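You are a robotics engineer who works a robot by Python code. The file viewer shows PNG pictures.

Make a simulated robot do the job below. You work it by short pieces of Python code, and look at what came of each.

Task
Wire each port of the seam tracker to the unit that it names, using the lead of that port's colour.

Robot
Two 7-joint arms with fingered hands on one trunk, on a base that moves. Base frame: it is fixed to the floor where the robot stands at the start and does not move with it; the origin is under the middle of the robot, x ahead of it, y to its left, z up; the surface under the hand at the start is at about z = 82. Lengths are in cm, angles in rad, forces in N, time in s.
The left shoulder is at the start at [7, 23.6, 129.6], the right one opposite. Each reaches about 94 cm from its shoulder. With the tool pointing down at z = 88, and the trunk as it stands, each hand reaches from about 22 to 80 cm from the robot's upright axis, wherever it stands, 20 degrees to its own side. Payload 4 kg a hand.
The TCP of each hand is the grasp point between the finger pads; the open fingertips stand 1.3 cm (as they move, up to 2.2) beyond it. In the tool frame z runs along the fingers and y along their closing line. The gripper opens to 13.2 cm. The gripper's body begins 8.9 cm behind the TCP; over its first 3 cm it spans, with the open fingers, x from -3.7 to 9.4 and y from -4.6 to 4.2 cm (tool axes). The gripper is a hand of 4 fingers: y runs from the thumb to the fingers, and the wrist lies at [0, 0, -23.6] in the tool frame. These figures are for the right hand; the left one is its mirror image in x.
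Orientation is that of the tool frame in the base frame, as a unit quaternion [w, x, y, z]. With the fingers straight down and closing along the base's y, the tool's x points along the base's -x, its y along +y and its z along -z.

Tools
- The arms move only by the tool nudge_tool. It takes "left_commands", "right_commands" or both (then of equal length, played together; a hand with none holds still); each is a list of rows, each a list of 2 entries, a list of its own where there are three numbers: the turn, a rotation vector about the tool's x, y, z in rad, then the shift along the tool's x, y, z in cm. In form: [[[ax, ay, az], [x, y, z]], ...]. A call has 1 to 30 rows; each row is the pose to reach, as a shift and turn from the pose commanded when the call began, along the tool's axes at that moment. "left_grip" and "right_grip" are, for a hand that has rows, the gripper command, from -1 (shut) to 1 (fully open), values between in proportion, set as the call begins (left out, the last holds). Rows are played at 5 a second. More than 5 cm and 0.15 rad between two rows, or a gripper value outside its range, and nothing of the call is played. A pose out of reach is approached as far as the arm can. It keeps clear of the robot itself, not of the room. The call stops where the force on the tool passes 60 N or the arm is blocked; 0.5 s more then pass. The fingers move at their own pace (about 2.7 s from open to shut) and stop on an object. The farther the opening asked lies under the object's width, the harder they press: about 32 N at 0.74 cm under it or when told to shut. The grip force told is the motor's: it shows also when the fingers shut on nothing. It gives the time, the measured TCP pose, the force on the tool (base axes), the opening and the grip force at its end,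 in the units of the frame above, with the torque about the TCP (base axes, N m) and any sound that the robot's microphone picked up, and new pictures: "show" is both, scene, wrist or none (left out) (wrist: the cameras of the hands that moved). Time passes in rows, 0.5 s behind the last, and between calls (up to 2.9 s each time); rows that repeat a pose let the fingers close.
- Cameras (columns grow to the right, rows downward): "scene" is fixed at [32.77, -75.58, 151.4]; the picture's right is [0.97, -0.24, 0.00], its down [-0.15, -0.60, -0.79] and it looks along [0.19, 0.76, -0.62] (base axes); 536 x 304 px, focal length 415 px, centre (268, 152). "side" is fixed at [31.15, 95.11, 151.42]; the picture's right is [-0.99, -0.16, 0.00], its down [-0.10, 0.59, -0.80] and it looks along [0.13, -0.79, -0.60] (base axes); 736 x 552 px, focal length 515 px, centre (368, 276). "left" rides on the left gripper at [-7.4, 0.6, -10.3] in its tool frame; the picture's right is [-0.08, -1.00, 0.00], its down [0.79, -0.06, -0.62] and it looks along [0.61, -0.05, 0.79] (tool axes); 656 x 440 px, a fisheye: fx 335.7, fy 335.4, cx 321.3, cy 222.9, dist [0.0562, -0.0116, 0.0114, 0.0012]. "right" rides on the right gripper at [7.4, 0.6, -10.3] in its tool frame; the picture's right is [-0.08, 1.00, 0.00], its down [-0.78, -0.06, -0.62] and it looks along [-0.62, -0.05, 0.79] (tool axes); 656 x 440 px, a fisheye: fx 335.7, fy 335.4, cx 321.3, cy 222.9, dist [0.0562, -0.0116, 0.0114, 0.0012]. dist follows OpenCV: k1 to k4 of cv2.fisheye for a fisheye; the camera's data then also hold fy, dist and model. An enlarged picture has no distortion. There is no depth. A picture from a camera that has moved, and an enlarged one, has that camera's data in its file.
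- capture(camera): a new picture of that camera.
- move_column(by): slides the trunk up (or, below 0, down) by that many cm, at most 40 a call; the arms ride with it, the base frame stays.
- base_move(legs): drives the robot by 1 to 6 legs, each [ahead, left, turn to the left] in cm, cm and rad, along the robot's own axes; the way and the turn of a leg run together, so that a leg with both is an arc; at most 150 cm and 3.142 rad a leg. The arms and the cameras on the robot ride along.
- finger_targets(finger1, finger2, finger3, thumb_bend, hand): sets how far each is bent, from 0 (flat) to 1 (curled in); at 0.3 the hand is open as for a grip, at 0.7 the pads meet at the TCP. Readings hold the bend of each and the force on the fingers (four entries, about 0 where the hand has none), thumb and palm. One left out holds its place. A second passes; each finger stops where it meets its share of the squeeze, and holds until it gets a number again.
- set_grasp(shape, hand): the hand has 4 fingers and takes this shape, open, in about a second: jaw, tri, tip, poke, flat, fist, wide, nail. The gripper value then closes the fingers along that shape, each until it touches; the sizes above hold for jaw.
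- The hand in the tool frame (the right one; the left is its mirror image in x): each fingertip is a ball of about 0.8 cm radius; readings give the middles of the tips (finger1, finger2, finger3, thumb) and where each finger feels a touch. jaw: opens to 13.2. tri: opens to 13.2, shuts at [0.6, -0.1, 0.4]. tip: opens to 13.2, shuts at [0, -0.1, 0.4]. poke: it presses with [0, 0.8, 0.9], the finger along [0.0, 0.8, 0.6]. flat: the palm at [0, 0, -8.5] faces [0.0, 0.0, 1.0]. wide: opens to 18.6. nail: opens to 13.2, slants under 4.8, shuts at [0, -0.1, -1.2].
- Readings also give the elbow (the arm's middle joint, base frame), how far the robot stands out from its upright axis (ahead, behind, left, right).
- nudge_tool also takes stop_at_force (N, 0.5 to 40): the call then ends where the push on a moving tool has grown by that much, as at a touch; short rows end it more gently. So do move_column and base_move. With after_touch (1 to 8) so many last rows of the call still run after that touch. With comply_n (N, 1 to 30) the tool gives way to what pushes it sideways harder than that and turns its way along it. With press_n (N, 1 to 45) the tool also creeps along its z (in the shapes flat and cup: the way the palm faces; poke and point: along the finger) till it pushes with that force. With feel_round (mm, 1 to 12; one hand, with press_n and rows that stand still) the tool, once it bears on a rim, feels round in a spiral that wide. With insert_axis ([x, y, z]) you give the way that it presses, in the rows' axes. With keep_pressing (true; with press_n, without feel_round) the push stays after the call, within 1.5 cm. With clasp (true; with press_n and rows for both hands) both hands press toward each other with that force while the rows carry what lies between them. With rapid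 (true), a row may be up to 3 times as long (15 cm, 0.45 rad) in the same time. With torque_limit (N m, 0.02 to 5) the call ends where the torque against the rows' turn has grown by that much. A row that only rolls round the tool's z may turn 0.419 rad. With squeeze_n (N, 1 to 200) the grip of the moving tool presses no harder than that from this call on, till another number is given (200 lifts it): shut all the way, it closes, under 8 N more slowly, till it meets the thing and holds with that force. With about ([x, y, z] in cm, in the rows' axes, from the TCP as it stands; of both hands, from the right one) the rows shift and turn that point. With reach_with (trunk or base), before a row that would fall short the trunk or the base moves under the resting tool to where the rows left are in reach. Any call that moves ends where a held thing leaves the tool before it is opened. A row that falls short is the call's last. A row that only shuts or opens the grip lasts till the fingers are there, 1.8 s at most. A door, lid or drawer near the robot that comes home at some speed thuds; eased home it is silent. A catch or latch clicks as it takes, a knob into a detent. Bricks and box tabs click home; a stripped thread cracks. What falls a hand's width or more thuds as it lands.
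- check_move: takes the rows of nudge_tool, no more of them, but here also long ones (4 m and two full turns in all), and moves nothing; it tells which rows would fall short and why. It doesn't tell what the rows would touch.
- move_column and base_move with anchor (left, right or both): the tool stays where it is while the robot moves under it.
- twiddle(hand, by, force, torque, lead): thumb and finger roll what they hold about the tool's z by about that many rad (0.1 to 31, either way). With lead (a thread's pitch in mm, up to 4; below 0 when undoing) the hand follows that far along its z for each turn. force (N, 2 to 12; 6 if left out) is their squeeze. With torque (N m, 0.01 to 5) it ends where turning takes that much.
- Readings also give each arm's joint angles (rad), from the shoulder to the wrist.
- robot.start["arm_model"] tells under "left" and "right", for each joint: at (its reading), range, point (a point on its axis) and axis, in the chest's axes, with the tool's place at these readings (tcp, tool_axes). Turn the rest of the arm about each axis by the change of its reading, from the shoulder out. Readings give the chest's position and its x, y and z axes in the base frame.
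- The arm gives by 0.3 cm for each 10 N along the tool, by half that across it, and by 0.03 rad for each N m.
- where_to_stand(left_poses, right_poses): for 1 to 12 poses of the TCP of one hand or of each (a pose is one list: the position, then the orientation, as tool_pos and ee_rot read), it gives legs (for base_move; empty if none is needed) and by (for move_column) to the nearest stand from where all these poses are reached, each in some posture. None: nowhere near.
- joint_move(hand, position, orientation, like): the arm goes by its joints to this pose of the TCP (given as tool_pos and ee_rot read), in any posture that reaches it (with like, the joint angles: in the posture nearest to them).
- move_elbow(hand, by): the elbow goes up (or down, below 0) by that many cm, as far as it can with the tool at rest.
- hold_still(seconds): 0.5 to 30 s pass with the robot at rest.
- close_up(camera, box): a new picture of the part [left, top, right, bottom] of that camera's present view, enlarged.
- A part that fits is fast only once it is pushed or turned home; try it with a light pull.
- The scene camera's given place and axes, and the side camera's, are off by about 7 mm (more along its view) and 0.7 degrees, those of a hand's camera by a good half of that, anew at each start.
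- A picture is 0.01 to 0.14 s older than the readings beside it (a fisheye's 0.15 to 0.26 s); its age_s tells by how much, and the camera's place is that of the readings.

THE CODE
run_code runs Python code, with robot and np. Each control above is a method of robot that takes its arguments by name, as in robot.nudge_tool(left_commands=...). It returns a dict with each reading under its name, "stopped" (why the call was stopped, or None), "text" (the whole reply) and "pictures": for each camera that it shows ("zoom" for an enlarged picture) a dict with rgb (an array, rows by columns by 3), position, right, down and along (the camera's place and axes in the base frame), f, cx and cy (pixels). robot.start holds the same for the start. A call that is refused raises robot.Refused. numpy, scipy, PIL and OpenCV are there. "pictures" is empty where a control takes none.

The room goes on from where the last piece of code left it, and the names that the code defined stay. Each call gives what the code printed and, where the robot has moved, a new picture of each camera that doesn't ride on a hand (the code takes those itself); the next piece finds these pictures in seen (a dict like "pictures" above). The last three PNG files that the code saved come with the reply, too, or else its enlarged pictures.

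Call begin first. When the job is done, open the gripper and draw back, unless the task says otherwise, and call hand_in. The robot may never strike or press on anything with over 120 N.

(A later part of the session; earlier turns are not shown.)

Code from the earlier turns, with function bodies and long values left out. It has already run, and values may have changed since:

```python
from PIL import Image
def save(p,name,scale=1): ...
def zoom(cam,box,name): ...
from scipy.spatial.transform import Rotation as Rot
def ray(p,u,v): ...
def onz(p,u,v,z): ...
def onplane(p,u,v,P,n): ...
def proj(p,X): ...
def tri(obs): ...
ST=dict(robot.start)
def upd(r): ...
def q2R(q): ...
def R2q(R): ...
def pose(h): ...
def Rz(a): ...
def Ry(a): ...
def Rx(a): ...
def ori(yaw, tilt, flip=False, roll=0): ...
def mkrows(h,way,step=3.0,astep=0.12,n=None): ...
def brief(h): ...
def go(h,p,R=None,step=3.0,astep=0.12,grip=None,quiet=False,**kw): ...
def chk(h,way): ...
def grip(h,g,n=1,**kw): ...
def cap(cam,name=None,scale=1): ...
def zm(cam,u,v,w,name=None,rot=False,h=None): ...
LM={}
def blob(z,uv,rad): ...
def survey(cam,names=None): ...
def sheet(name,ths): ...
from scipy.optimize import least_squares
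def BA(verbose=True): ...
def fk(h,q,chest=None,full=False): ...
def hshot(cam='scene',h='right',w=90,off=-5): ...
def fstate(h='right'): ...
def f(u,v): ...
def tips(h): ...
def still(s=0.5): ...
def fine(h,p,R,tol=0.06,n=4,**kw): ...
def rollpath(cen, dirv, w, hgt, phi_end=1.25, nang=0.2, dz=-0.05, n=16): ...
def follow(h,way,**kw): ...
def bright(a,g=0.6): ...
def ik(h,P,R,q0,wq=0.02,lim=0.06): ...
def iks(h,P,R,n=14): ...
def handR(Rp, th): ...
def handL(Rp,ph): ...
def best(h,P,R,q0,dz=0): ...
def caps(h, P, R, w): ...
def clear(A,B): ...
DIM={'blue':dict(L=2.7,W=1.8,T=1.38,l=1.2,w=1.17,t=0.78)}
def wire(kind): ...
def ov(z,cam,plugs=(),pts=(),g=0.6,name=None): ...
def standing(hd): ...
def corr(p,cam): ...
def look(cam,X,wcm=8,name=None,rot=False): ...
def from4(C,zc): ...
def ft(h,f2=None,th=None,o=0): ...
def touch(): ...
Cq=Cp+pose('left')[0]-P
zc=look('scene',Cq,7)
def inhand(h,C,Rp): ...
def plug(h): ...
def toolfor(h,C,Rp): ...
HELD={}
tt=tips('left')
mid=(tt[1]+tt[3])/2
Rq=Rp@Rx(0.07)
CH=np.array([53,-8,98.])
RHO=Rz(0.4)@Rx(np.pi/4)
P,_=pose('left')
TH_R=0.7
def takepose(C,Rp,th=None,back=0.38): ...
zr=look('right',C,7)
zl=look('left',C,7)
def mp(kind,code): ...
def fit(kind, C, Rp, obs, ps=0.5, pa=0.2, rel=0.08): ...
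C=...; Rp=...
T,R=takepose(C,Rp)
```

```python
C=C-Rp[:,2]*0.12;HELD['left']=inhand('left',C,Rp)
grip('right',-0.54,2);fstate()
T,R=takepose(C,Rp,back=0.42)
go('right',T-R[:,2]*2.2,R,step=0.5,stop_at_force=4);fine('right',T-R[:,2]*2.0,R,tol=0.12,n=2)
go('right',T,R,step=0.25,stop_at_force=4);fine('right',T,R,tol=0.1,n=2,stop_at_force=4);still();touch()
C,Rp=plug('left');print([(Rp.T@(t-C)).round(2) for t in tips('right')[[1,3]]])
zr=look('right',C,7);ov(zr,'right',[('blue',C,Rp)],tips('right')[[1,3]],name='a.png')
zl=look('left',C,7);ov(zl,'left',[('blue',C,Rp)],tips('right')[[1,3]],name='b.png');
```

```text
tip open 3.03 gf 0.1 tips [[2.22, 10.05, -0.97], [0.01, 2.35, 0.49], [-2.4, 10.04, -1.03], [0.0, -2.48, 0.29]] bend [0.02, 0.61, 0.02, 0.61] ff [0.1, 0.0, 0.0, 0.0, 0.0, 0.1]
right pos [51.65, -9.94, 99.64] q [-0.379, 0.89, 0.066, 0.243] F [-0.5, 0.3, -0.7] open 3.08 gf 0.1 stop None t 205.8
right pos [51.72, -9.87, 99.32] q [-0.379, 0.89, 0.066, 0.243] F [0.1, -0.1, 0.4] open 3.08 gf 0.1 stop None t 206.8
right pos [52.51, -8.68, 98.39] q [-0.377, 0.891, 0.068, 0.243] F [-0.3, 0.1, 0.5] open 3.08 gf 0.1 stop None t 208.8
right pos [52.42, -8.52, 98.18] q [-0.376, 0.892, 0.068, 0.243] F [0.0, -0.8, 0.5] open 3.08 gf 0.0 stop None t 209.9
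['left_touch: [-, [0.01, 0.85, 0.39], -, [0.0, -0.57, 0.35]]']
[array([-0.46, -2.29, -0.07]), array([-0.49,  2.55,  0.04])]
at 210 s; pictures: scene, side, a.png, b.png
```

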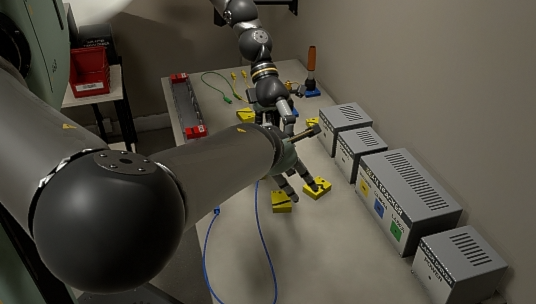

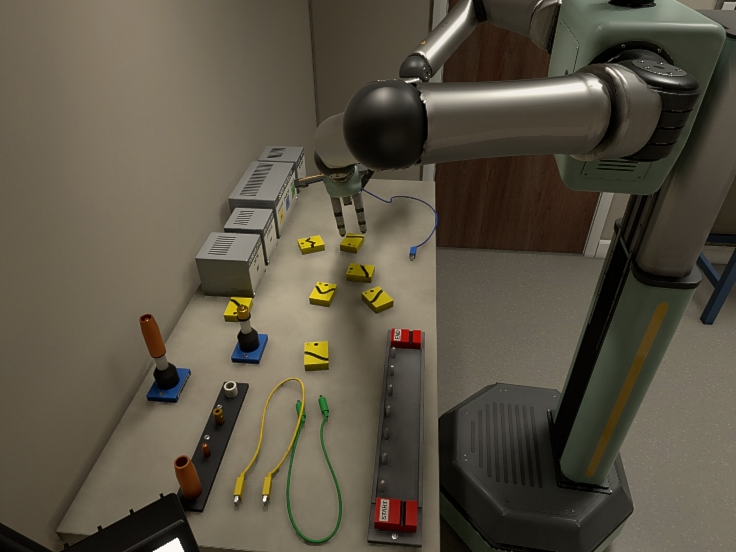

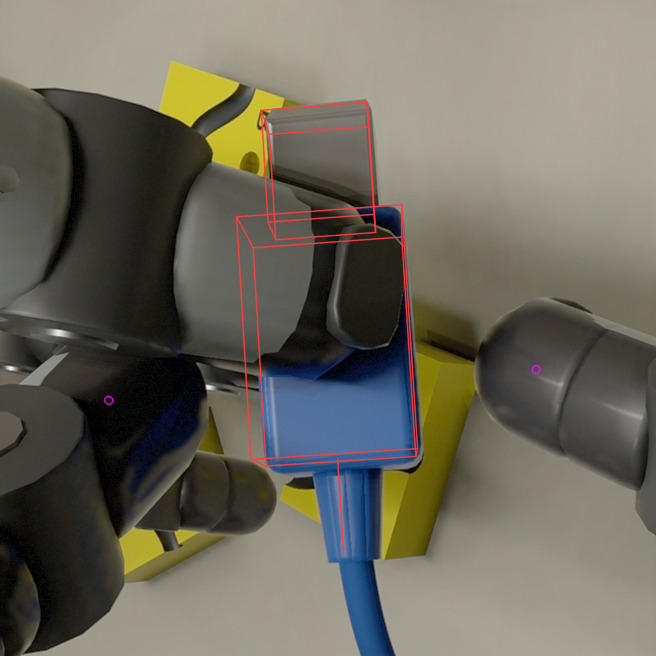

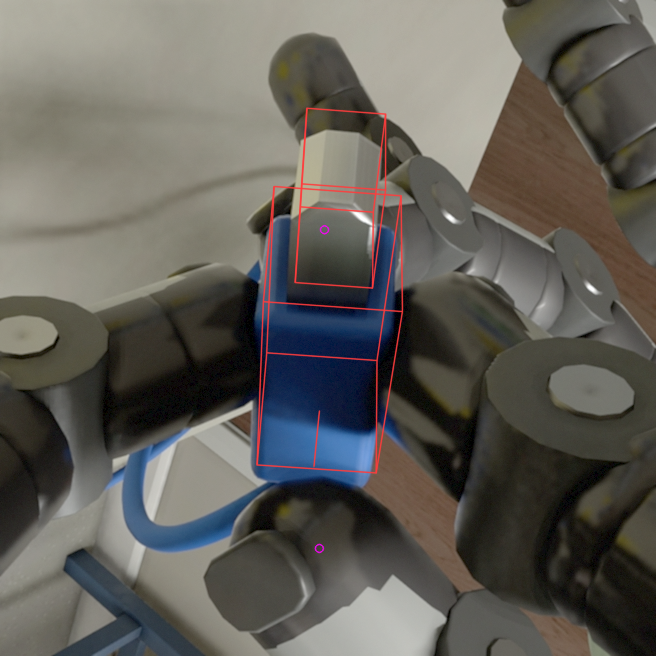

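```python
grip('right',-1,2,squeeze_n=14);fstate();brief('right');brief('left');touch()
assert 1.2<ST['right_opening']<1.9
C,Rp=plug('left');HELD['right']=inhand('right',C,Rp)
grip('left',-0.58,2);fstate('left');fstate()
P,R=pose('left');go('left',P-R[:,2]*2.5+Rp[:,0]*0.6,None,step=0.4,stop_at_force=5)
P,R=pose('left');go('left',P-R[:,2]*3+Rp[:,0]*1.5,None,step=1)
grip('right',-1,3,squeeze_n=200);fstate();ft('right');still(1);fstate();touch()
C,Rp=plug('right')
zr=look('right',C,7);ov(zr,'right',[('blue',C,Rp)],tips('right')[[1,3]],name='a.png')
zl=look('left',C,7);ov(zl,'left',[('blue',C,Rp)],tips('right')[[1,3]],name='b.png');
```

```text
tip open 1.37 gf 13.6 tips [[2.32, 9.08, -0.17], [-0.05, 1.34, 0.48], [-2.29, 8.94, -0.21], [0.0, -1.59, 0.37]] bend [0.14, 0.67, 0.14, 0.65] ff [0.0, 12.3, 0.1, 0.0, 11.5, 0.0]
right pos [52.47, -8.56, 98.17] q [-0.376, 0.892, 0.068, 0.243] F [1.4, 1.0, -0.2] open 1.37 gf 13.6 stop None t 212.2
left pos [53.35, -7.34, 98.35] q [-0.015, -0.139, 0.895, -0.424] F [-1.2, -1.3, 0.2] open 10.39 gf 18.5 stop None t 212.2
['left_touch: [-, [-0.03, 0.78, 0.35], -, [0.05, -0.59, 0.28]]', 'right_touch: [-, [0.02, 0.83, 0.54], -, [0.09, -0.9, 0.29]]']
tip open 2.87 gf 0.0 tips [[-2.32, 10.3, -1.27], [0.0, 2.2, 0.5], [2.38, 10.33, -1.2], [0.06, -2.46, 0.37]] bend [0.0, 0.62, 0.0, 0.62] ff [0.0, 0.0, 0.0, 0.0, 0.1, 0.0]
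tip open 1.35 gf 14.3 tips [[2.29, 7.77, 0.39], [-0.05, 1.34, 0.48], [-2.32, 7.8, 0.46], [0.0, -1.59, 0.37]] bend [0.26, 0.67, 0.26, 0.65] ff [0.0, 12.3, 0.0, 0.0, 12.3, 0.0]
left pos [53.8, -5.24, 100.03] q [-0.015, -0.138, 0.895, -0.423] F [0.5, 0.5, 1.3] open 2.87 gf 0.0 stop None t 215.9
left pos [54.76, -2.34, 101.84] q [-0.014, -0.138, 0.895, -0.424] F [0.0, 0.1, 0.1] open 2.87 gf 0.1 stop None t 217.2
tip open 1.35 gf 32.2 tips [[2.22, 7.78, 0.29], [-0.05, 1.34, 0.48], [-2.39, 7.78, 0.21], [0.04, -1.52, 0.22]] bend [0.26, 0.68, 0.26, 0.65] ff [0.0, 29.1, 0.0, 0.1, 29.0, 0.0]
fingers open 10.69 gf 29.4 tips [[2.27, 10.43, -1.26], [-0.05, 1.34, 0.48], [-2.3, 10.42, -1.33], [0.04, -1.52, 0.22]] bend [0.0, 0.68, 0.0, 0.65] ff [0.1, 29.0, 0.0, 0.1, 29.0, 0.0]
['right_touch: [-, [-0.06, 0.78, 0.52], -, [-0.01, -0.88, 0.29]]']
at 220 s; pictures: scene, side, a.png, b.png
```

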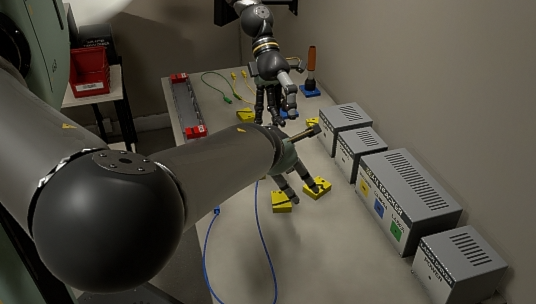

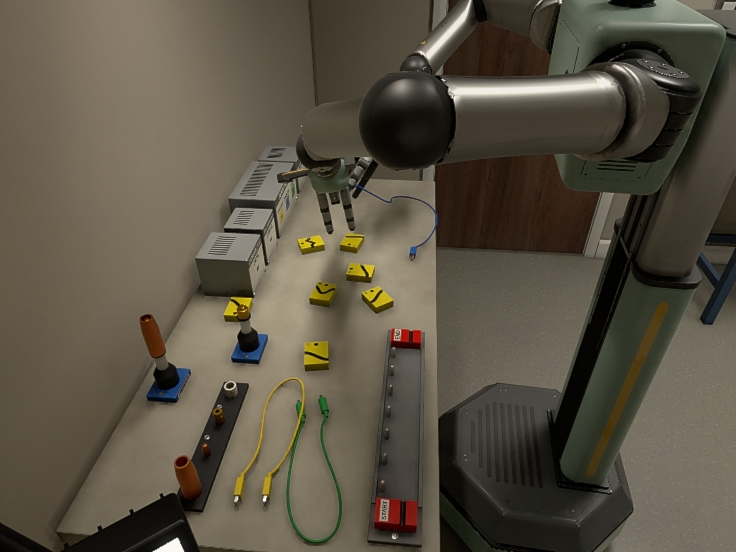

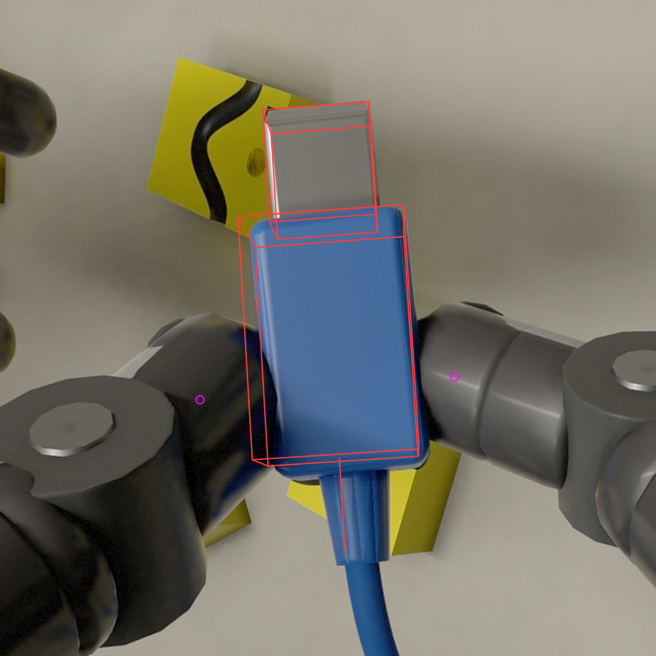

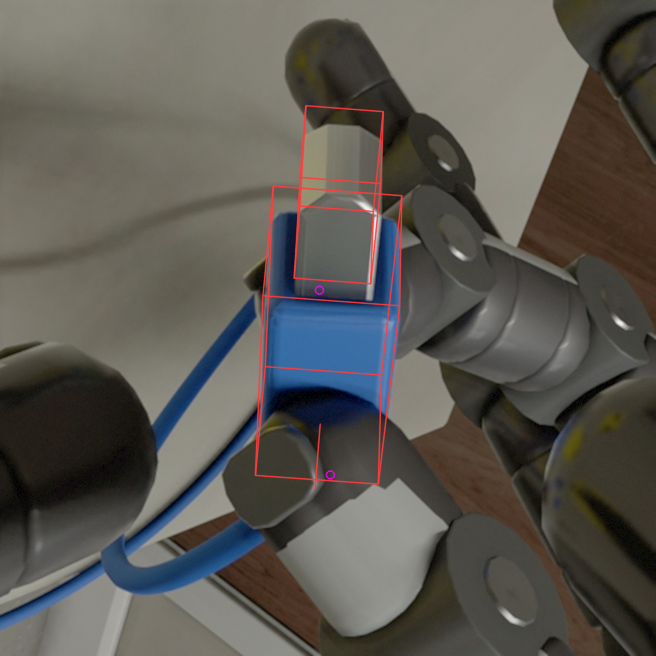

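```python
C,Rp=fit('blue',C,Rp,[(zr,[(('r',1,1),266,468),(('r',-1,1),426,458),(('f',-1,1),403,205),(('f',1,1),248,220),(('t',1,1),266,108),(('t',-1,1),369,101),(('e',0,0),363,563)]),
 (zl,[(('f',1,-1),269,310),(('f',1,1),399,315),(('t',1,0),348,194),(('t',-1,0),344,125),(('f',-1,-1),275,212),(('f',-1,1),402,218),(('b',1,-1),297,297),(('b',1,1),374,300)])],rel=0.15)
HELD['right']=inhand('right',C,Rp);print(HELD['right'])
PH=0.0639; RP=Rz(PH); AX=RP[:,0]
def atport(k,gap,kind,ds=0,du=0):
    d=DIM[kind]; return LM[k]-AX*(gap+d['l']+d['L']/2)+RP[:,1]*ds+np.array([0,0,du])
P,R=pose('left');go('left',P+[2,9,3],None,step=2)
T,R=toolfor('right',atport('blu',2,'blue'),RP);print(chk('right',[(T+[-3,0,6],R),(T,R)]))
go('right',T+[-4,0,6],R,step=1.5,astep=0.08);go('right',T,R,step=1.0);print(ST['right_joint angles'],ST['right_elbow'])
RLv=ori(2.05,-0.5);print(chk('left',[([60,-1,92],RLv)]))
go('left',[58,4,98],RLv,step=2);go('left',[60,-1,92],RLv,step=2);still()
C,Rp=plug('right');X=(C+LM['blu'])/2
zr=look('right',X,9);ov(zr,'right',[('blue',C,Rp)],[LM['blu']],name='a.png')
zl=look('left',X,9);ov(zl,'left',[('blue',C,Rp)],[LM['blu']],name='b.png');
```

```text
shift(a,s,u) [-0.075 -0.089  0.138] turn [ 0.017 -0.015  0.017] off [-0.177  0.047 -0.057] rms 0.046
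(array([0.419, 0.08 , 0.536]), array([[ 0.777, -0.   ,  0.63 ],
       [-0.018, -1.   ,  0.022],
       [ 0.629, -0.029, -0.777]]))
left pos [56.87, 6.62, 104.74] q [-0.016, -0.138, 0.895, -0.424] F [0.1, 0.5, 1.7] open 2.87 gf 0.0 stop None t 221.9
every row is in reach
right fingertips at the last pose, as now bent (base frame): [[67.4, -29.5, 89.3], [66.4, -20.5, 86.3], [63.9, -29.7, 86.4], [66.1, -17.7, 86.4]]
right pos [62.18, -19.19, 92.6] q [0.0, 0.942, 0.021, 0.336] F [-0.4, -1.0, 0.2] open 10.69 gf 29.2 stop None t 225.2
right pos [65.94, -19.12, 86.72] q [0.003, 0.942, 0.024, 0.333] F [0.4, 0.5, -0.5] open 10.69 gf 29.7 stop None t 227.7
[1.609, 0.63, -2.178, 1.737, -0.593, -0.641, -2.257] [36.69, -42.01, 127.99]
every row is in reach
left fingertips at the last pose, as now bent (base frame): [[49.7, -3.4, 91.9], [58.0, -2.2, 91.7], [51.3, -7.0, 94.2], [62.0, -0.1, 91.7]]
left pos [57.91, 4.02, 98.13] q [0.131, 0.827, -0.504, 0.211] F [-0.3, -0.2, -0.7] open 2.87 gf 0.1 stop None t 231.2
left pos [59.96, -1.07, 91.92] q [0.125, 0.828, -0.504, 0.212] F [-0.8, 0.0, 0.0] open 2.87 gf 0.1 stop None t 232.7
at 233 s; pictures: scene, side, a.png, b.png
```

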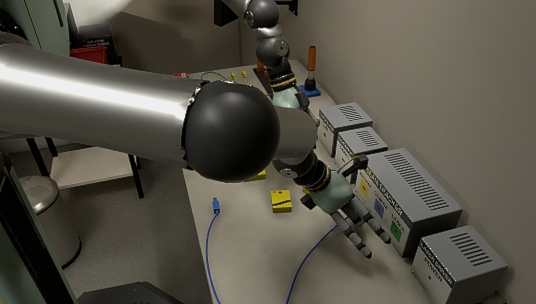

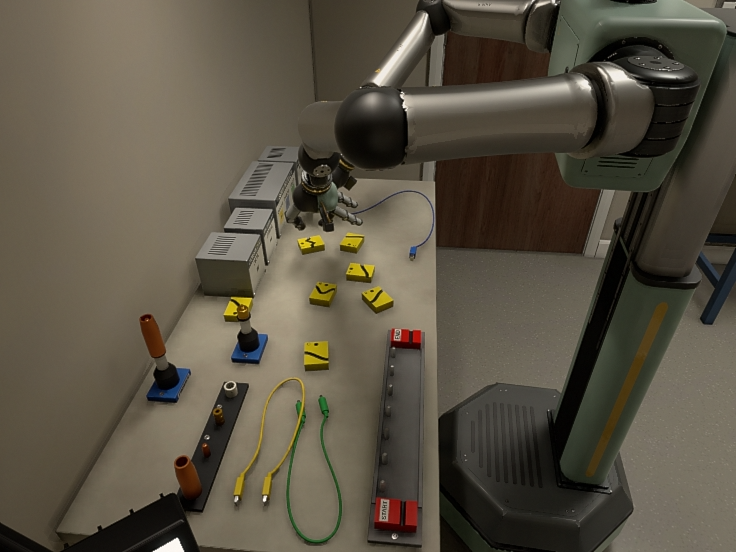

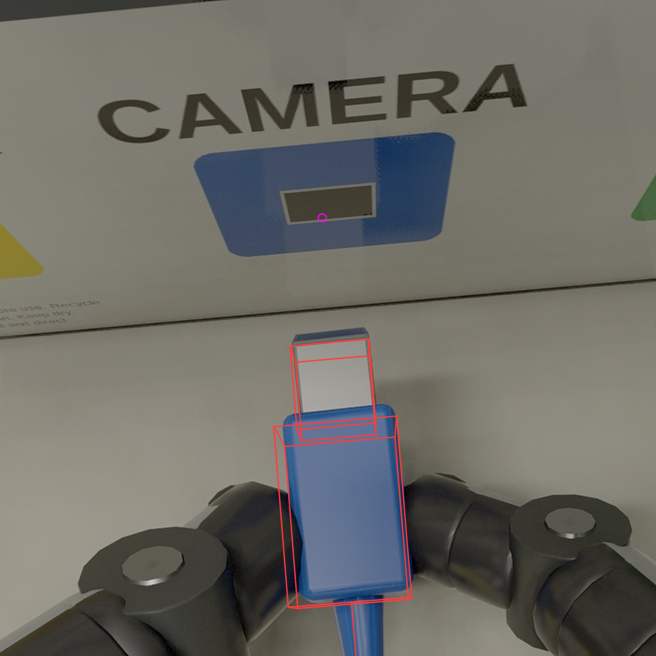

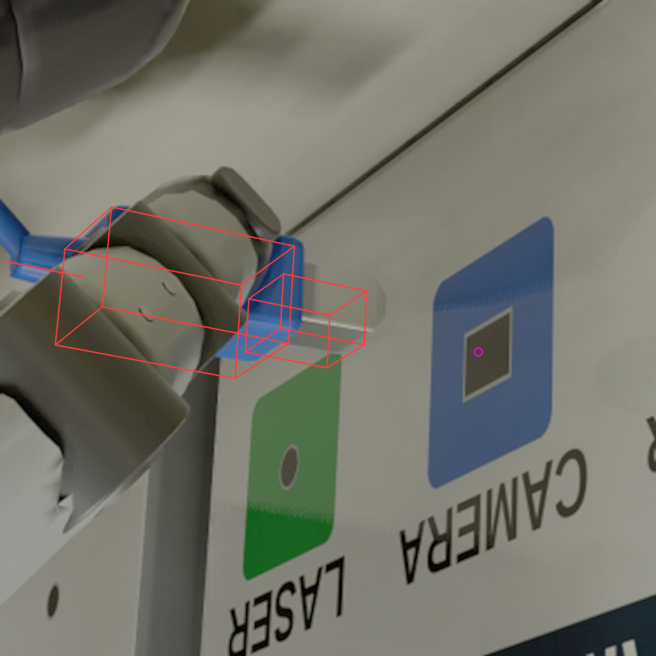

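```python
for h in ('right','left'):
    c=cap(h);P,R=pose(h);print(h,R.T@(c['position']-P),Rot.from_matrix(R.T@np.c_[c['right'],c['down'],c['along']]).as_rotvec())
def enh(a,lo=1,hi=99.5):
    a=a.astype(np.float32);l,h=np.percentile(a,[lo,hi]);return (255*np.clip((a-l)/(h-l),0,1)**0.8).astype(np.uint8)
def anchor(z,X,u,v):
    # turn-free shift of the camera so that X falls on (u,v)
    o,d=ray(z,u,v); q=dict(z); e=(X-o)-d*((X-o)@d); q['position']=o+e; print('anchor shift',e); return q
zl2=look('left',C+AX*2.6,5.5); Image.fromarray(enh(zl2['rgb'])).save('a.png')
zs=look('scene',C+AX*2.6,6); Image.fromarray(enh(zs['rgb'])).save('b.png')
print(tri([(zr,329,203),(zl,488,354)]),LM['blu'])
```

```text
right [  7.512   0.669 -10.208] [-0.507 -0.543  1.584]
left [ -7.512   0.596 -10.351] [-0.504  0.547 -1.581]
(array([ 71.521, -19.011,  86.48 ]), [0.0, 0.0]) [ 71.277 -18.899  86.524]
at 233 s; pictures: a.png, b.png
```

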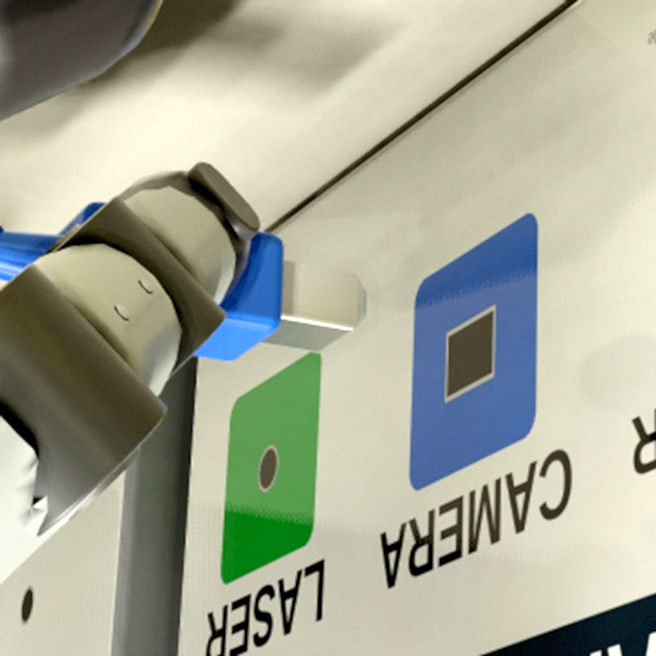

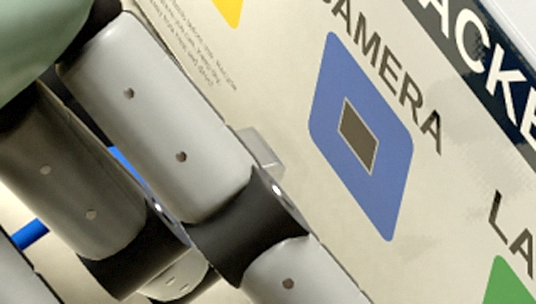

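```python
print('scene port',proj(zs,LM['blu']),'vs (358,136)')
_mp=mp
def mp(kind,code):
    d=DIM[kind]
    if code[0]=='c': return np.array([d['L']/2+d['l']-d.get('ch',0.17),code[1]*d['w']/2,code[2]*d['t']/2])
    return _mp(kind,code)
def relrep(k,kind,C,Rp):
    d=DIM[kind]; N=C+Rp[:,0]*(d['L']/2+d['l']); e=RP.T@(N-LM[k]); a=Rot.from_matrix(RP.T@Rp).as_rotvec()
    print('nose rel port (ahead,left,up)',e,'roll,pitch(down+),yaw',a); return e,a
Ar=anchor(zr,LM['blu'],329,203);Al=anchor(zl2,LM['blu'],470,354)
C0,Rp0=plug('right')
C,Rp=fit('blue',C0,Rp0,[(Ar,[(('t',1,0),294,335),(('t',-1,0),366,328),(('f',1,1),282,414),(('f',-1,1),395,403),(('r',1,1),300,597),(('r',-1,1),410,587),(('b',1,1),301,412),(('b',-1,1),374,406)]),
 (Al,[(('c',1,1),352,329),(('c',1,-1),356,277),(('c',-1,1),318,349),(('t',1,0),366,305),(('f',1,1),280,325),(('f',1,-1),284,235),(('f',-1,1),232,362)])],rel=0.02)
relrep('blu','blue',C,Rp)
ov(Ar,'right',[('blue',C,Rp)],[LM['blu']],name='a.png');ov(Al,'left',[('blue',C,Rp)],[LM['blu']],name='b.png');ov(anchor(zs,LM['blu'],358,136),'scene',[('blue',C,Rp)],[LM['blu']],name='c.png');
```

```text
scene port [357.265 135.958] vs (358,136)
anchor shift [-0.178  0.12  -0.083]
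anchor shift [-0.121 -0.061 -0.039]
shift(a,s,u) [ 0.108  0.054 -0.333] turn [ 0.015 -0.062  0.029] off [-0.005 -0.001 -0.004] rms 0.055
nose rel port (ahead,left,up) [-1.996  0.156 -0.1  ] roll,pitch(down+),yaw [ 0.019 -0.062  0.03 ]
anchor shift [-0.013  0.007 -0.002]
at 233 s; pictures: a.png, b.png, c.png
```

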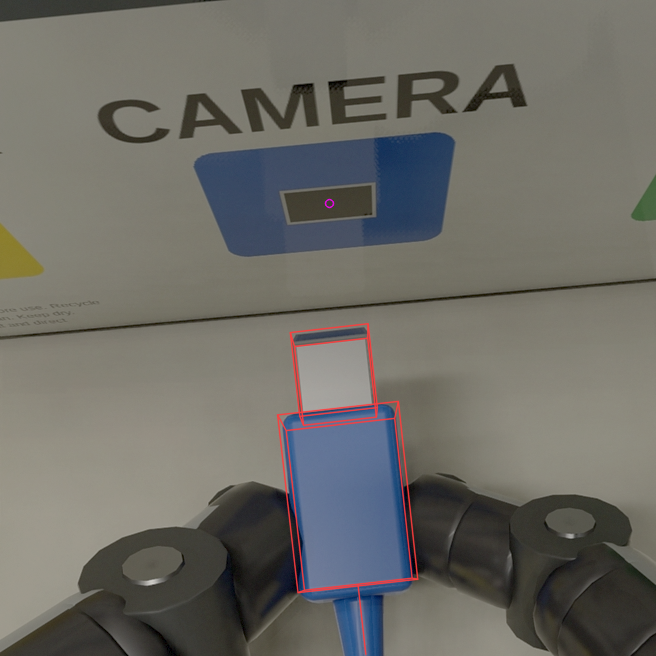

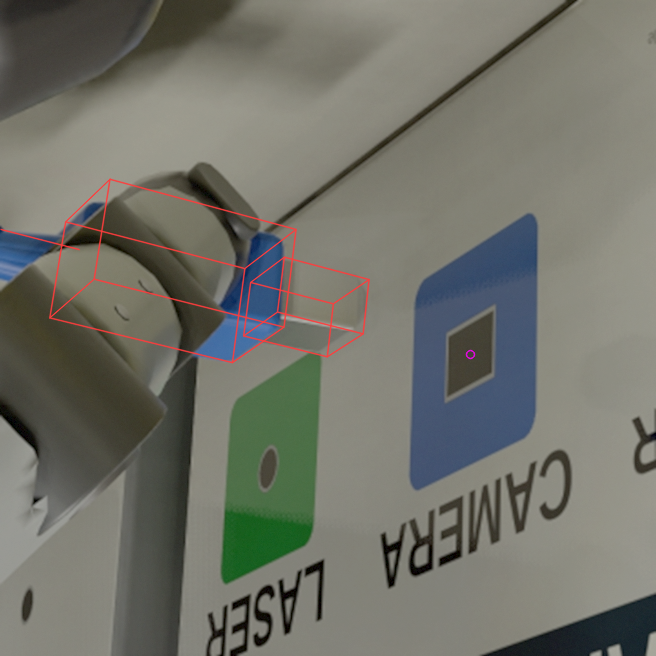

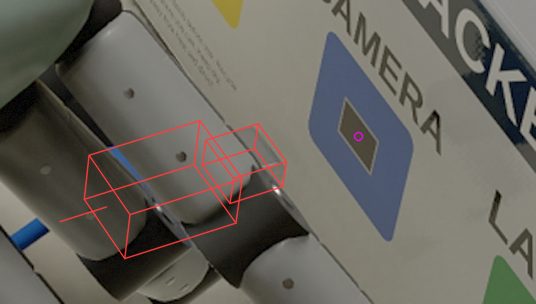

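```python
Al1=anchor(zl,LM['blu'],488,354)
C,Rp=fit('blue',C0,Rp0,[(Ar,[(('t',1,0),294,335),(('t',-1,0),366,328),(('f',1,1),282,414),(('f',-1,1),395,403),(('r',1,1),300,597),(('r',-1,1),410,587),(('b',1,1),301,412),(('b',-1,1),374,406)]),
 (Al,[(('c',1,1),352,329),(('c',1,-1),356,277),(('c',-1,1),318,349),(('t',1,0),366,305),(('f',1,1),280,325),(('f',1,-1),284,235),(('f',-1,1),232,362)]),(Al1,[(('e',0,0),15,259)]*3)],rel=0.02)
relrep('blu','blue',C,Rp)
HELD['right']=inhand('right',C,Rp)
T,R=toolfor('right',atport('blu',0.45,'blue'),RP)
go('right',T-AX*0.3,R,step=0.3,stop_at_force=5);fine('right',T,R,tol=0.08,n=3,step=0.3,stop_at_force=5);still()
C,Rp=plug('right');relrep('blu','blue',C,Rp);X=C+AX*1.5
zr=look('right',X,7);ov(zr,'right',[],[LM['blu']],name='a.png')
zl=look('left',X,6);Image.fromarray(enh(zl['rgb'])).save('b.png')
```

```text
anchor shift [-0.131 -0.07  -0.031]
shift(a,s,u) [ 0.049  0.047 -0.144] turn [0.045 0.018 0.04 ] off [ 0.006  0.009 -0.013 -0.01  -0.007  0.008] rms 0.059
nose rel port (ahead,left,up) [-2.052  0.178 -0.113] roll,pitch(down+),yaw [0.049 0.018 0.041]
right pos [67.13, -19.04, 86.79] q [0.032, 0.939, 0.016, 0.341] F [0.6, -0.1, -0.4] open 10.69 gf 29.0 stop None t 234.7
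right pos [67.56, -19.15, 86.76] q [0.032, 0.938, 0.015, 0.345] F [-1.1, -0.3, -0.4] open 10.69 gf 29.4 stop None t 236.6
nose rel port (ahead,left,up) [-0.45  -0.092 -0.041] roll,pitch(down+),yaw [-0.006 -0.003  0.001]
at 237 s; pictures: scene, side, a.png, b.png
```

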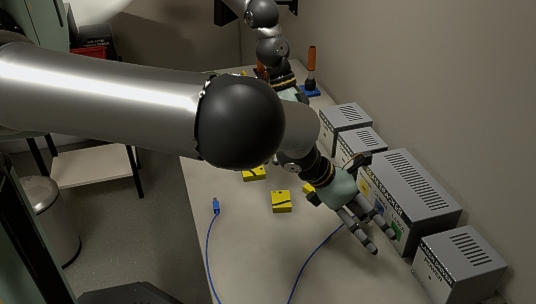

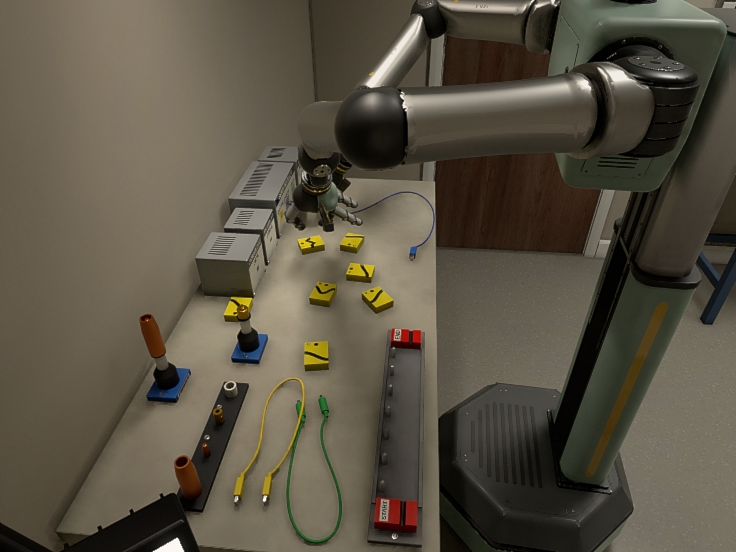

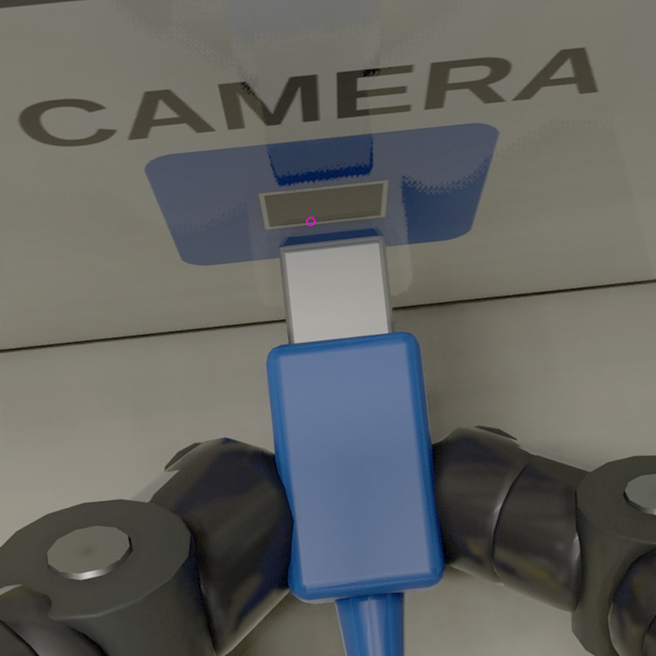

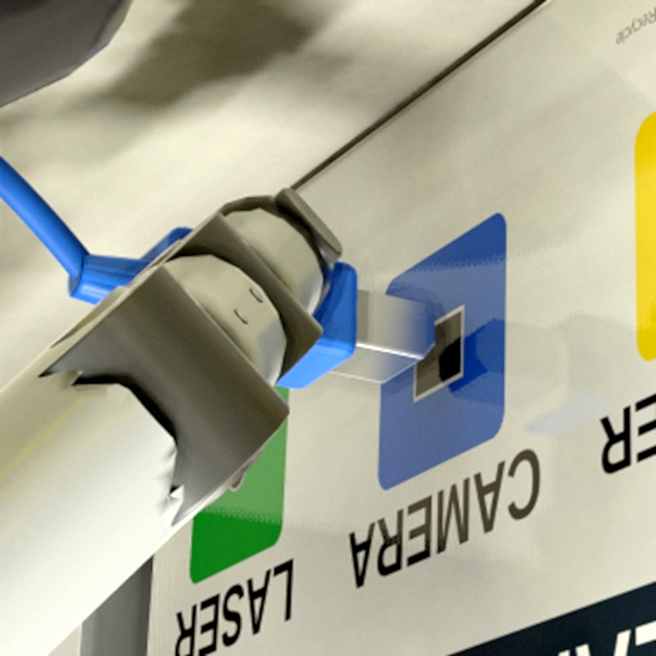

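```python
Ar=anchor(zr,LM['blu'],324,205);Al=anchor(zl,LM['blu'],438,353)
C,Rp=fit('blue',C,Rp,[(Ar,[(('c',1,1),279,248),(('c',-1,1),385,237),(('f',1,1),265,347),(('f',-1,1),419,331),(('r',1,1),289,598),(('r',-1,1),445,585)]),
 (Al,[(('c',1,1),419,359),(('c',1,-1),422,301),(('c',-1,1),381,383),(('t',1,0),434,333),(('f',1,1),354,355),(('f',1,-1),358,265),(('f',-1,1),303,391),(('e',0,0),82,277),(('e',0,0),82,277)])],rel=0.02)
relrep('blu','blue',C,Rp)
HELD['right']=inhand('right',C,Rp)
ov(Ar,'right',[('blue',C,Rp)],[LM['blu']],name='a.png');ov(Al,'left',[('blue',C,Rp)],[LM['blu']],name='b.png');
print([(RP.T@(t-LM['blu'])).round(2) for t in tips('right')])
```

```text
anchor shift [-0.154  0.163 -0.062]
anchor shift [-0.096 -0.047 -0.034]
shift(a,s,u) [0.009 0.091 0.002] turn [-0.009 -0.001 -0.008] off [0.02  0.006 0.001] rms 0.051
nose rel port (ahead,left,up) [-0.442 -0.022 -0.038] roll,pitch(down+),yaw [-0.015 -0.004 -0.008]
[array([ -3.41, -10.27,   3.4 ]), array([-3.53, -1.38, -0.07]), array([ -6.94, -10.26,   0.5 ]), array([-3.46,  1.49, -0.03])]
at 237 s; pictures: a.png, b.png
```

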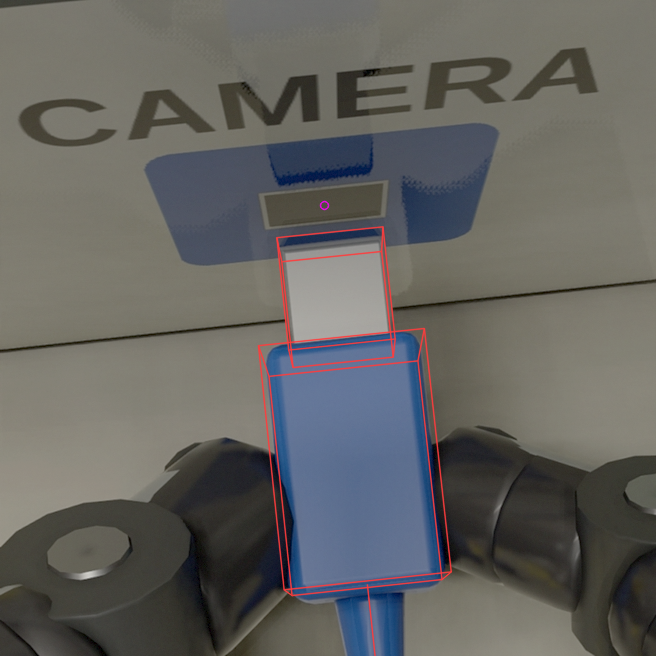

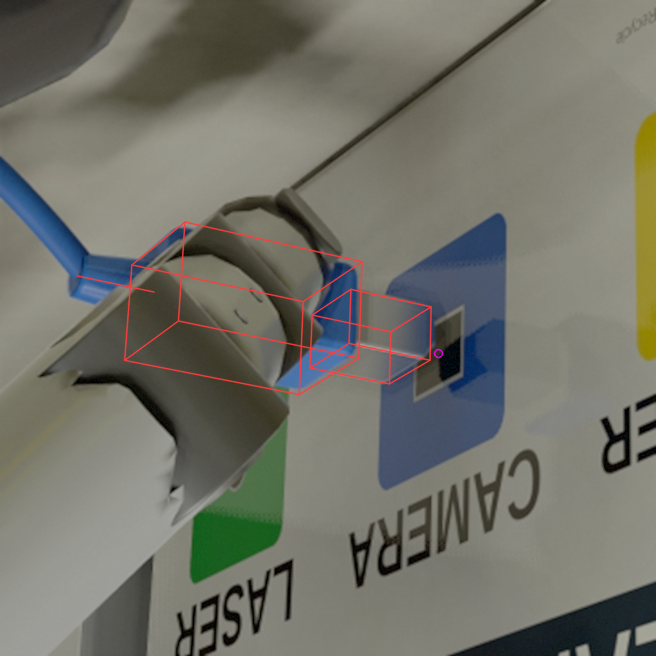

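```python
def shift(h,v,n=10,**kw):
    _,R=pose(h); d=R.T@np.array(v,float)
    r=upd(robot.nudge_tool(**{h+'_commands':[[[0,0,0],(d*(i+1)/n).tolist()] for i in range(n)]},**kw)); brief(h)
    ex=[l for l in r['text'].split('\n') if not l.startswith(('left_','right_','clock','trunk','robot x','stands','chest'))]
    if ex: print(ex)
    return r
shift('right',AX*1.7,20,stop_at_force=6)
C,Rp=plug('right');relrep('blu','blue',C,Rp);fstate()
zr=look('right',C+AX,7,'a.png');zl=look('left',C+AX,6);Image.fromarray(enh(zl['rgb'])).save('b.png')
```

```text
right pos [68.59, -19.12, 86.7] q [0.031, 0.939, 0.016, 0.343] F [-1.6, -0.9, 0.1] open 10.65 gf 30.8 stop stopped in row 18 (right hand): the force on the tool changed by as much as was asked; the commanded pose now lies on the row's line, as far along as the tool got t 241.2
["right joints allow a turn about the tool's z of: [6.283, -1.047]", "stopped in row 18 (right hand): the force on the tool changed by as much as was asked; the commanded pose now lies on the row's line, as far along as the tool got"]
nose rel port (ahead,left,up) [ 0.586 -0.056 -0.102] roll,pitch(down+),yaw [-0.011  0.    -0.004]
fingers open 10.65 gf 30.8 tips [[2.27, 10.43, -1.26], [-0.05, 1.34, 0.48], [-2.3, 10.42, -1.33], [0.04, -1.52, 0.22]] bend [0.0, 0.68, 0.0, 0.65] ff [0.0, 30.7, 0.1, 0.0, 30.5, 0.0]
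at 241 s; pictures: scene, side, a.png, b.png
```

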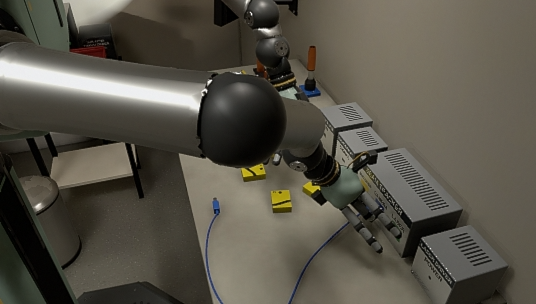

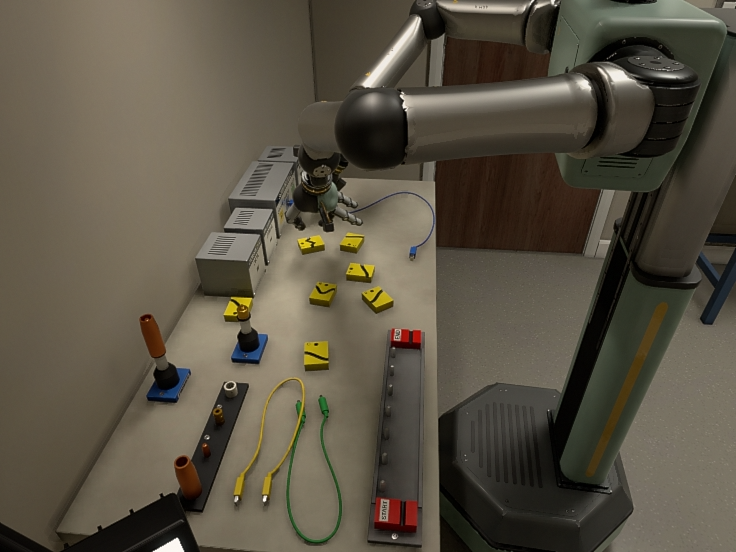

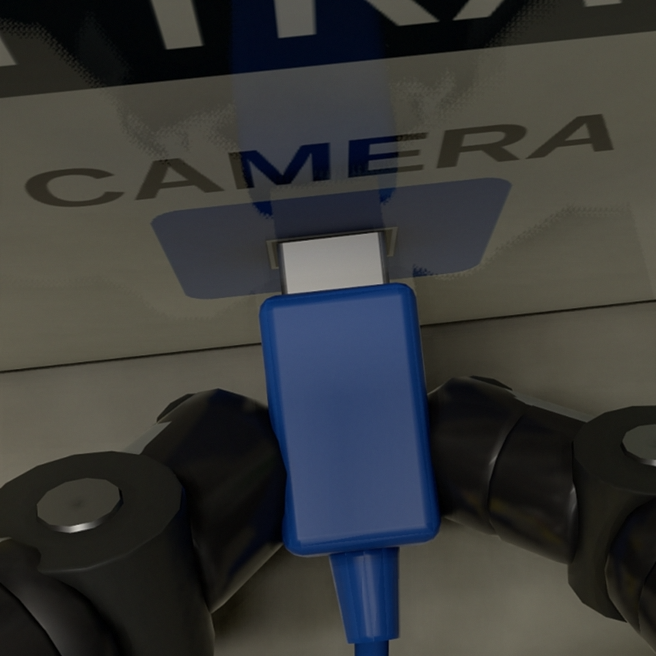

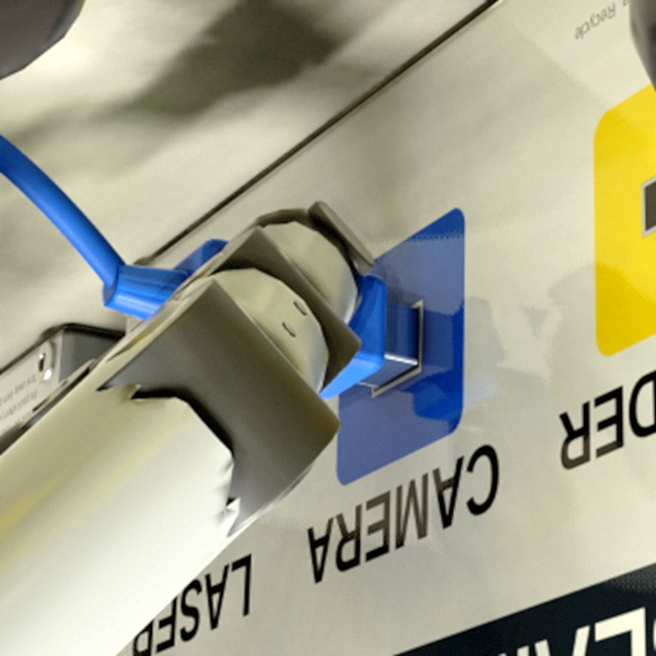

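```python
zs0=look('scene',LM['grn'],14)
shift('right',AX*1.3,20,stop_at_force=16)
C,Rp=plug('right');relrep('blu','blue',C,Rp);fstate()
zr=look('right',C+AX,7,'a.png');zl=look('left',C+AX,6);Image.fromarray(enh(zl['rgb'])).save('b.png')
zs=look('scene',LM['grn'],14);Image.fromarray(np.vstack([ov(zs0,'scene',[],[LM['grn'],LM['yel'],LM['laser']]),ov(zs,'scene',[],[LM['grn'],LM['yel'],LM['laser']])])).save('c.png')
```

```text
right pos [69.36, -19.0, 86.72] q [0.032, 0.94, 0.017, 0.34] F [-13.6, -1.5, 2.3] open 10.57 gf 33.6 stop None t 245.4
["right joints allow a turn about the tool's z of: [6.283, -1.047]", 'heard: snap']
nose rel port (ahead,left,up) [ 1.36   0.017 -0.103] roll,pitch(down+),yaw [-0.013  0.007 -0.003]
fingers open 10.57 gf 33.6 tips [[2.27, 10.43, -1.26], [-0.05, 1.34, 0.48], [-2.3, 10.42, -1.33], [-0.1, -1.4, 0.2]] bend [0.0, 0.67, 0.0, 0.65] ff [0.0, 33.9, 0.0, 0.0, 33.6, 0.0]
at 245 s; pictures: scene, side, a.png, b.png, c.png
```

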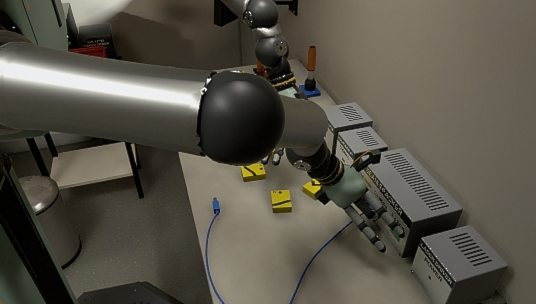

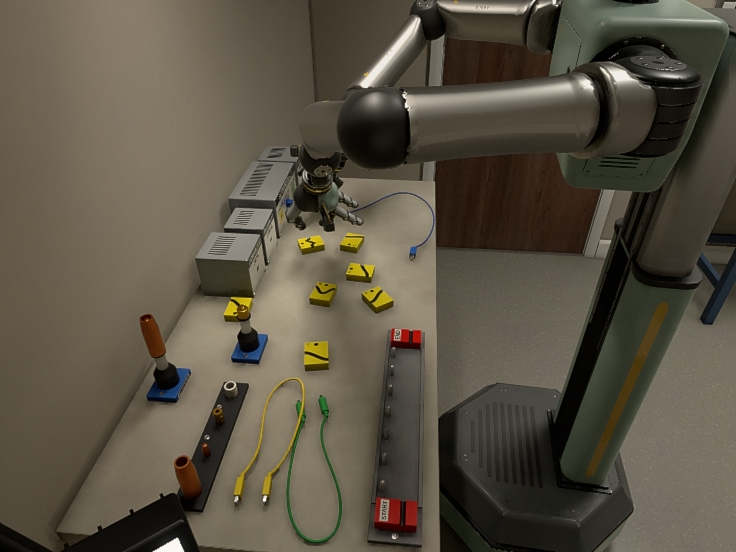

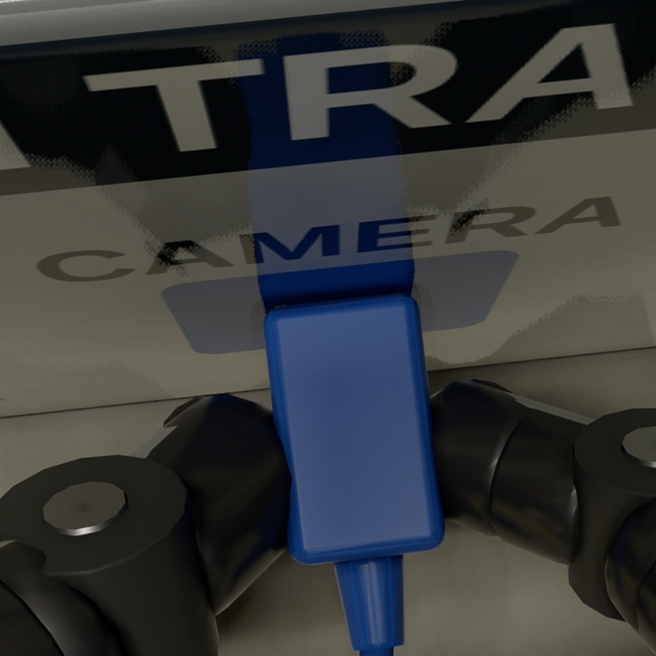

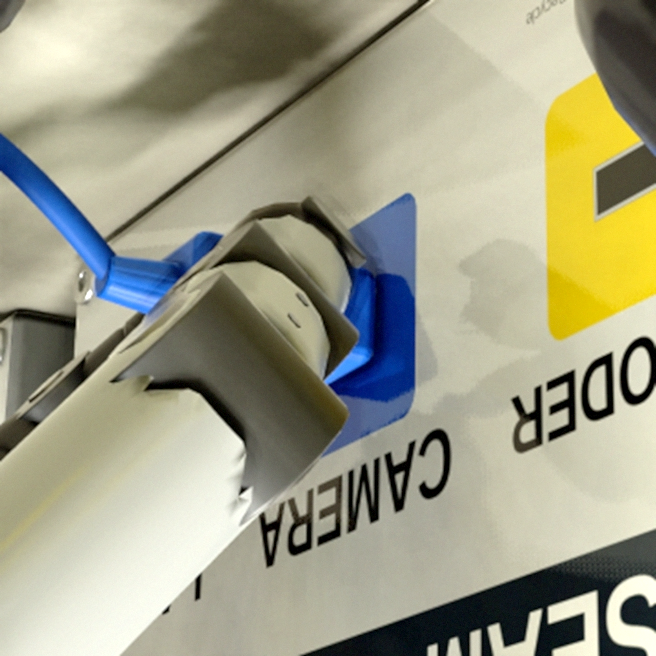

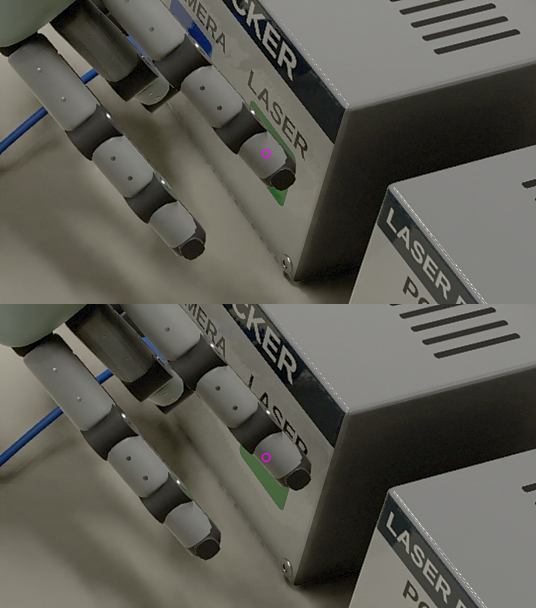

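```python
def release(h='right',g=-0.56,pull=True):
    F=np.array(ST[h+'_force'])@AX
    shift(h,AX*F*0.032,4); still()
    if pull:
        P0,_=pose(h); shift(h,-AX*0.16,4); still(); F=np.array(ST[h+'_force'])@AX; print('pull',F,'moved',(pose(h)[0]-P0)@AX); shift(h,AX*0.12,3)
    grip(h,g,3); fstate(h)
    P,R=pose(h); shift(h,-R[:,2]*2.0+[0,0,1.5],8,stop_at_force=5); shift(h,-R[:,2]*3+[0,0,2],4)
release()
Cb=atport('blu',-1.25,'blue')
zr=look('right',Cb,8,'a.png');zl=look('left',Cb,7);ov(zl,'left',[('blue',Cb,RP)],name='b.png')
zs=look('scene',[38,-7,83],7,'c.png')
```

```text
right pos [69.32, -19.0, 86.74] q [0.032, 0.939, 0.016, 0.342] F [-6.3, -1.7, 0.9] open 10.58 gf 33.1 stop None t 246.4
["right joints allow a turn about the tool's z of: [6.283, -1.047]"]
right pos [69.31, -19.02, 86.76] q [0.033, 0.939, 0.015, 0.343] F [-3.7, -0.9, 0.3] open 10.61 gf 33.3 stop None t 248.0
["right joints allow a turn about the tool's z of: [6.283, -1.047]"]
pull -3.792244540469678 moved -0.011256721349779704
right pos [69.34, -19.01, 86.76] q [0.032, 0.939, 0.016, 0.342] F [-8.7, -0.7, 1.0] open 10.6 gf 33.0 stop None t 249.3
["right joints allow a turn about the tool's z of: [6.283, -1.047]"]
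tip open 3.02 gf 0.0 tips [[2.32, 10.17, -1.13], [-0.03, 2.27, 0.46], [-2.35, 10.18, -1.08], [0.07, -2.41, 0.24]] bend [0.01, 0.61, 0.01, 0.61] ff [0.0, 0.0, 0.0, 0.0, 0.0, 0.0]
right pos [68.33, -18.89, 89.76] q [0.032, 0.938, 0.016, 0.344] F [0.2, 0.7, -0.6] open 3.01 gf 0.1 stop None t 252.9
["right joints allow a turn about the tool's z of: [6.283, -1.047]"]
right pos [66.43, -18.77, 94.0] q [0.032, 0.938, 0.015, 0.344] F [-0.1, -0.2, -0.2] open 3.01 gf 0.0 stop None t 254.3
["right joints allow a turn about the tool's z of: [6.283, -1.047]"]
at 254 s; pictures: scene, side, a.png, b.png, c.png
```

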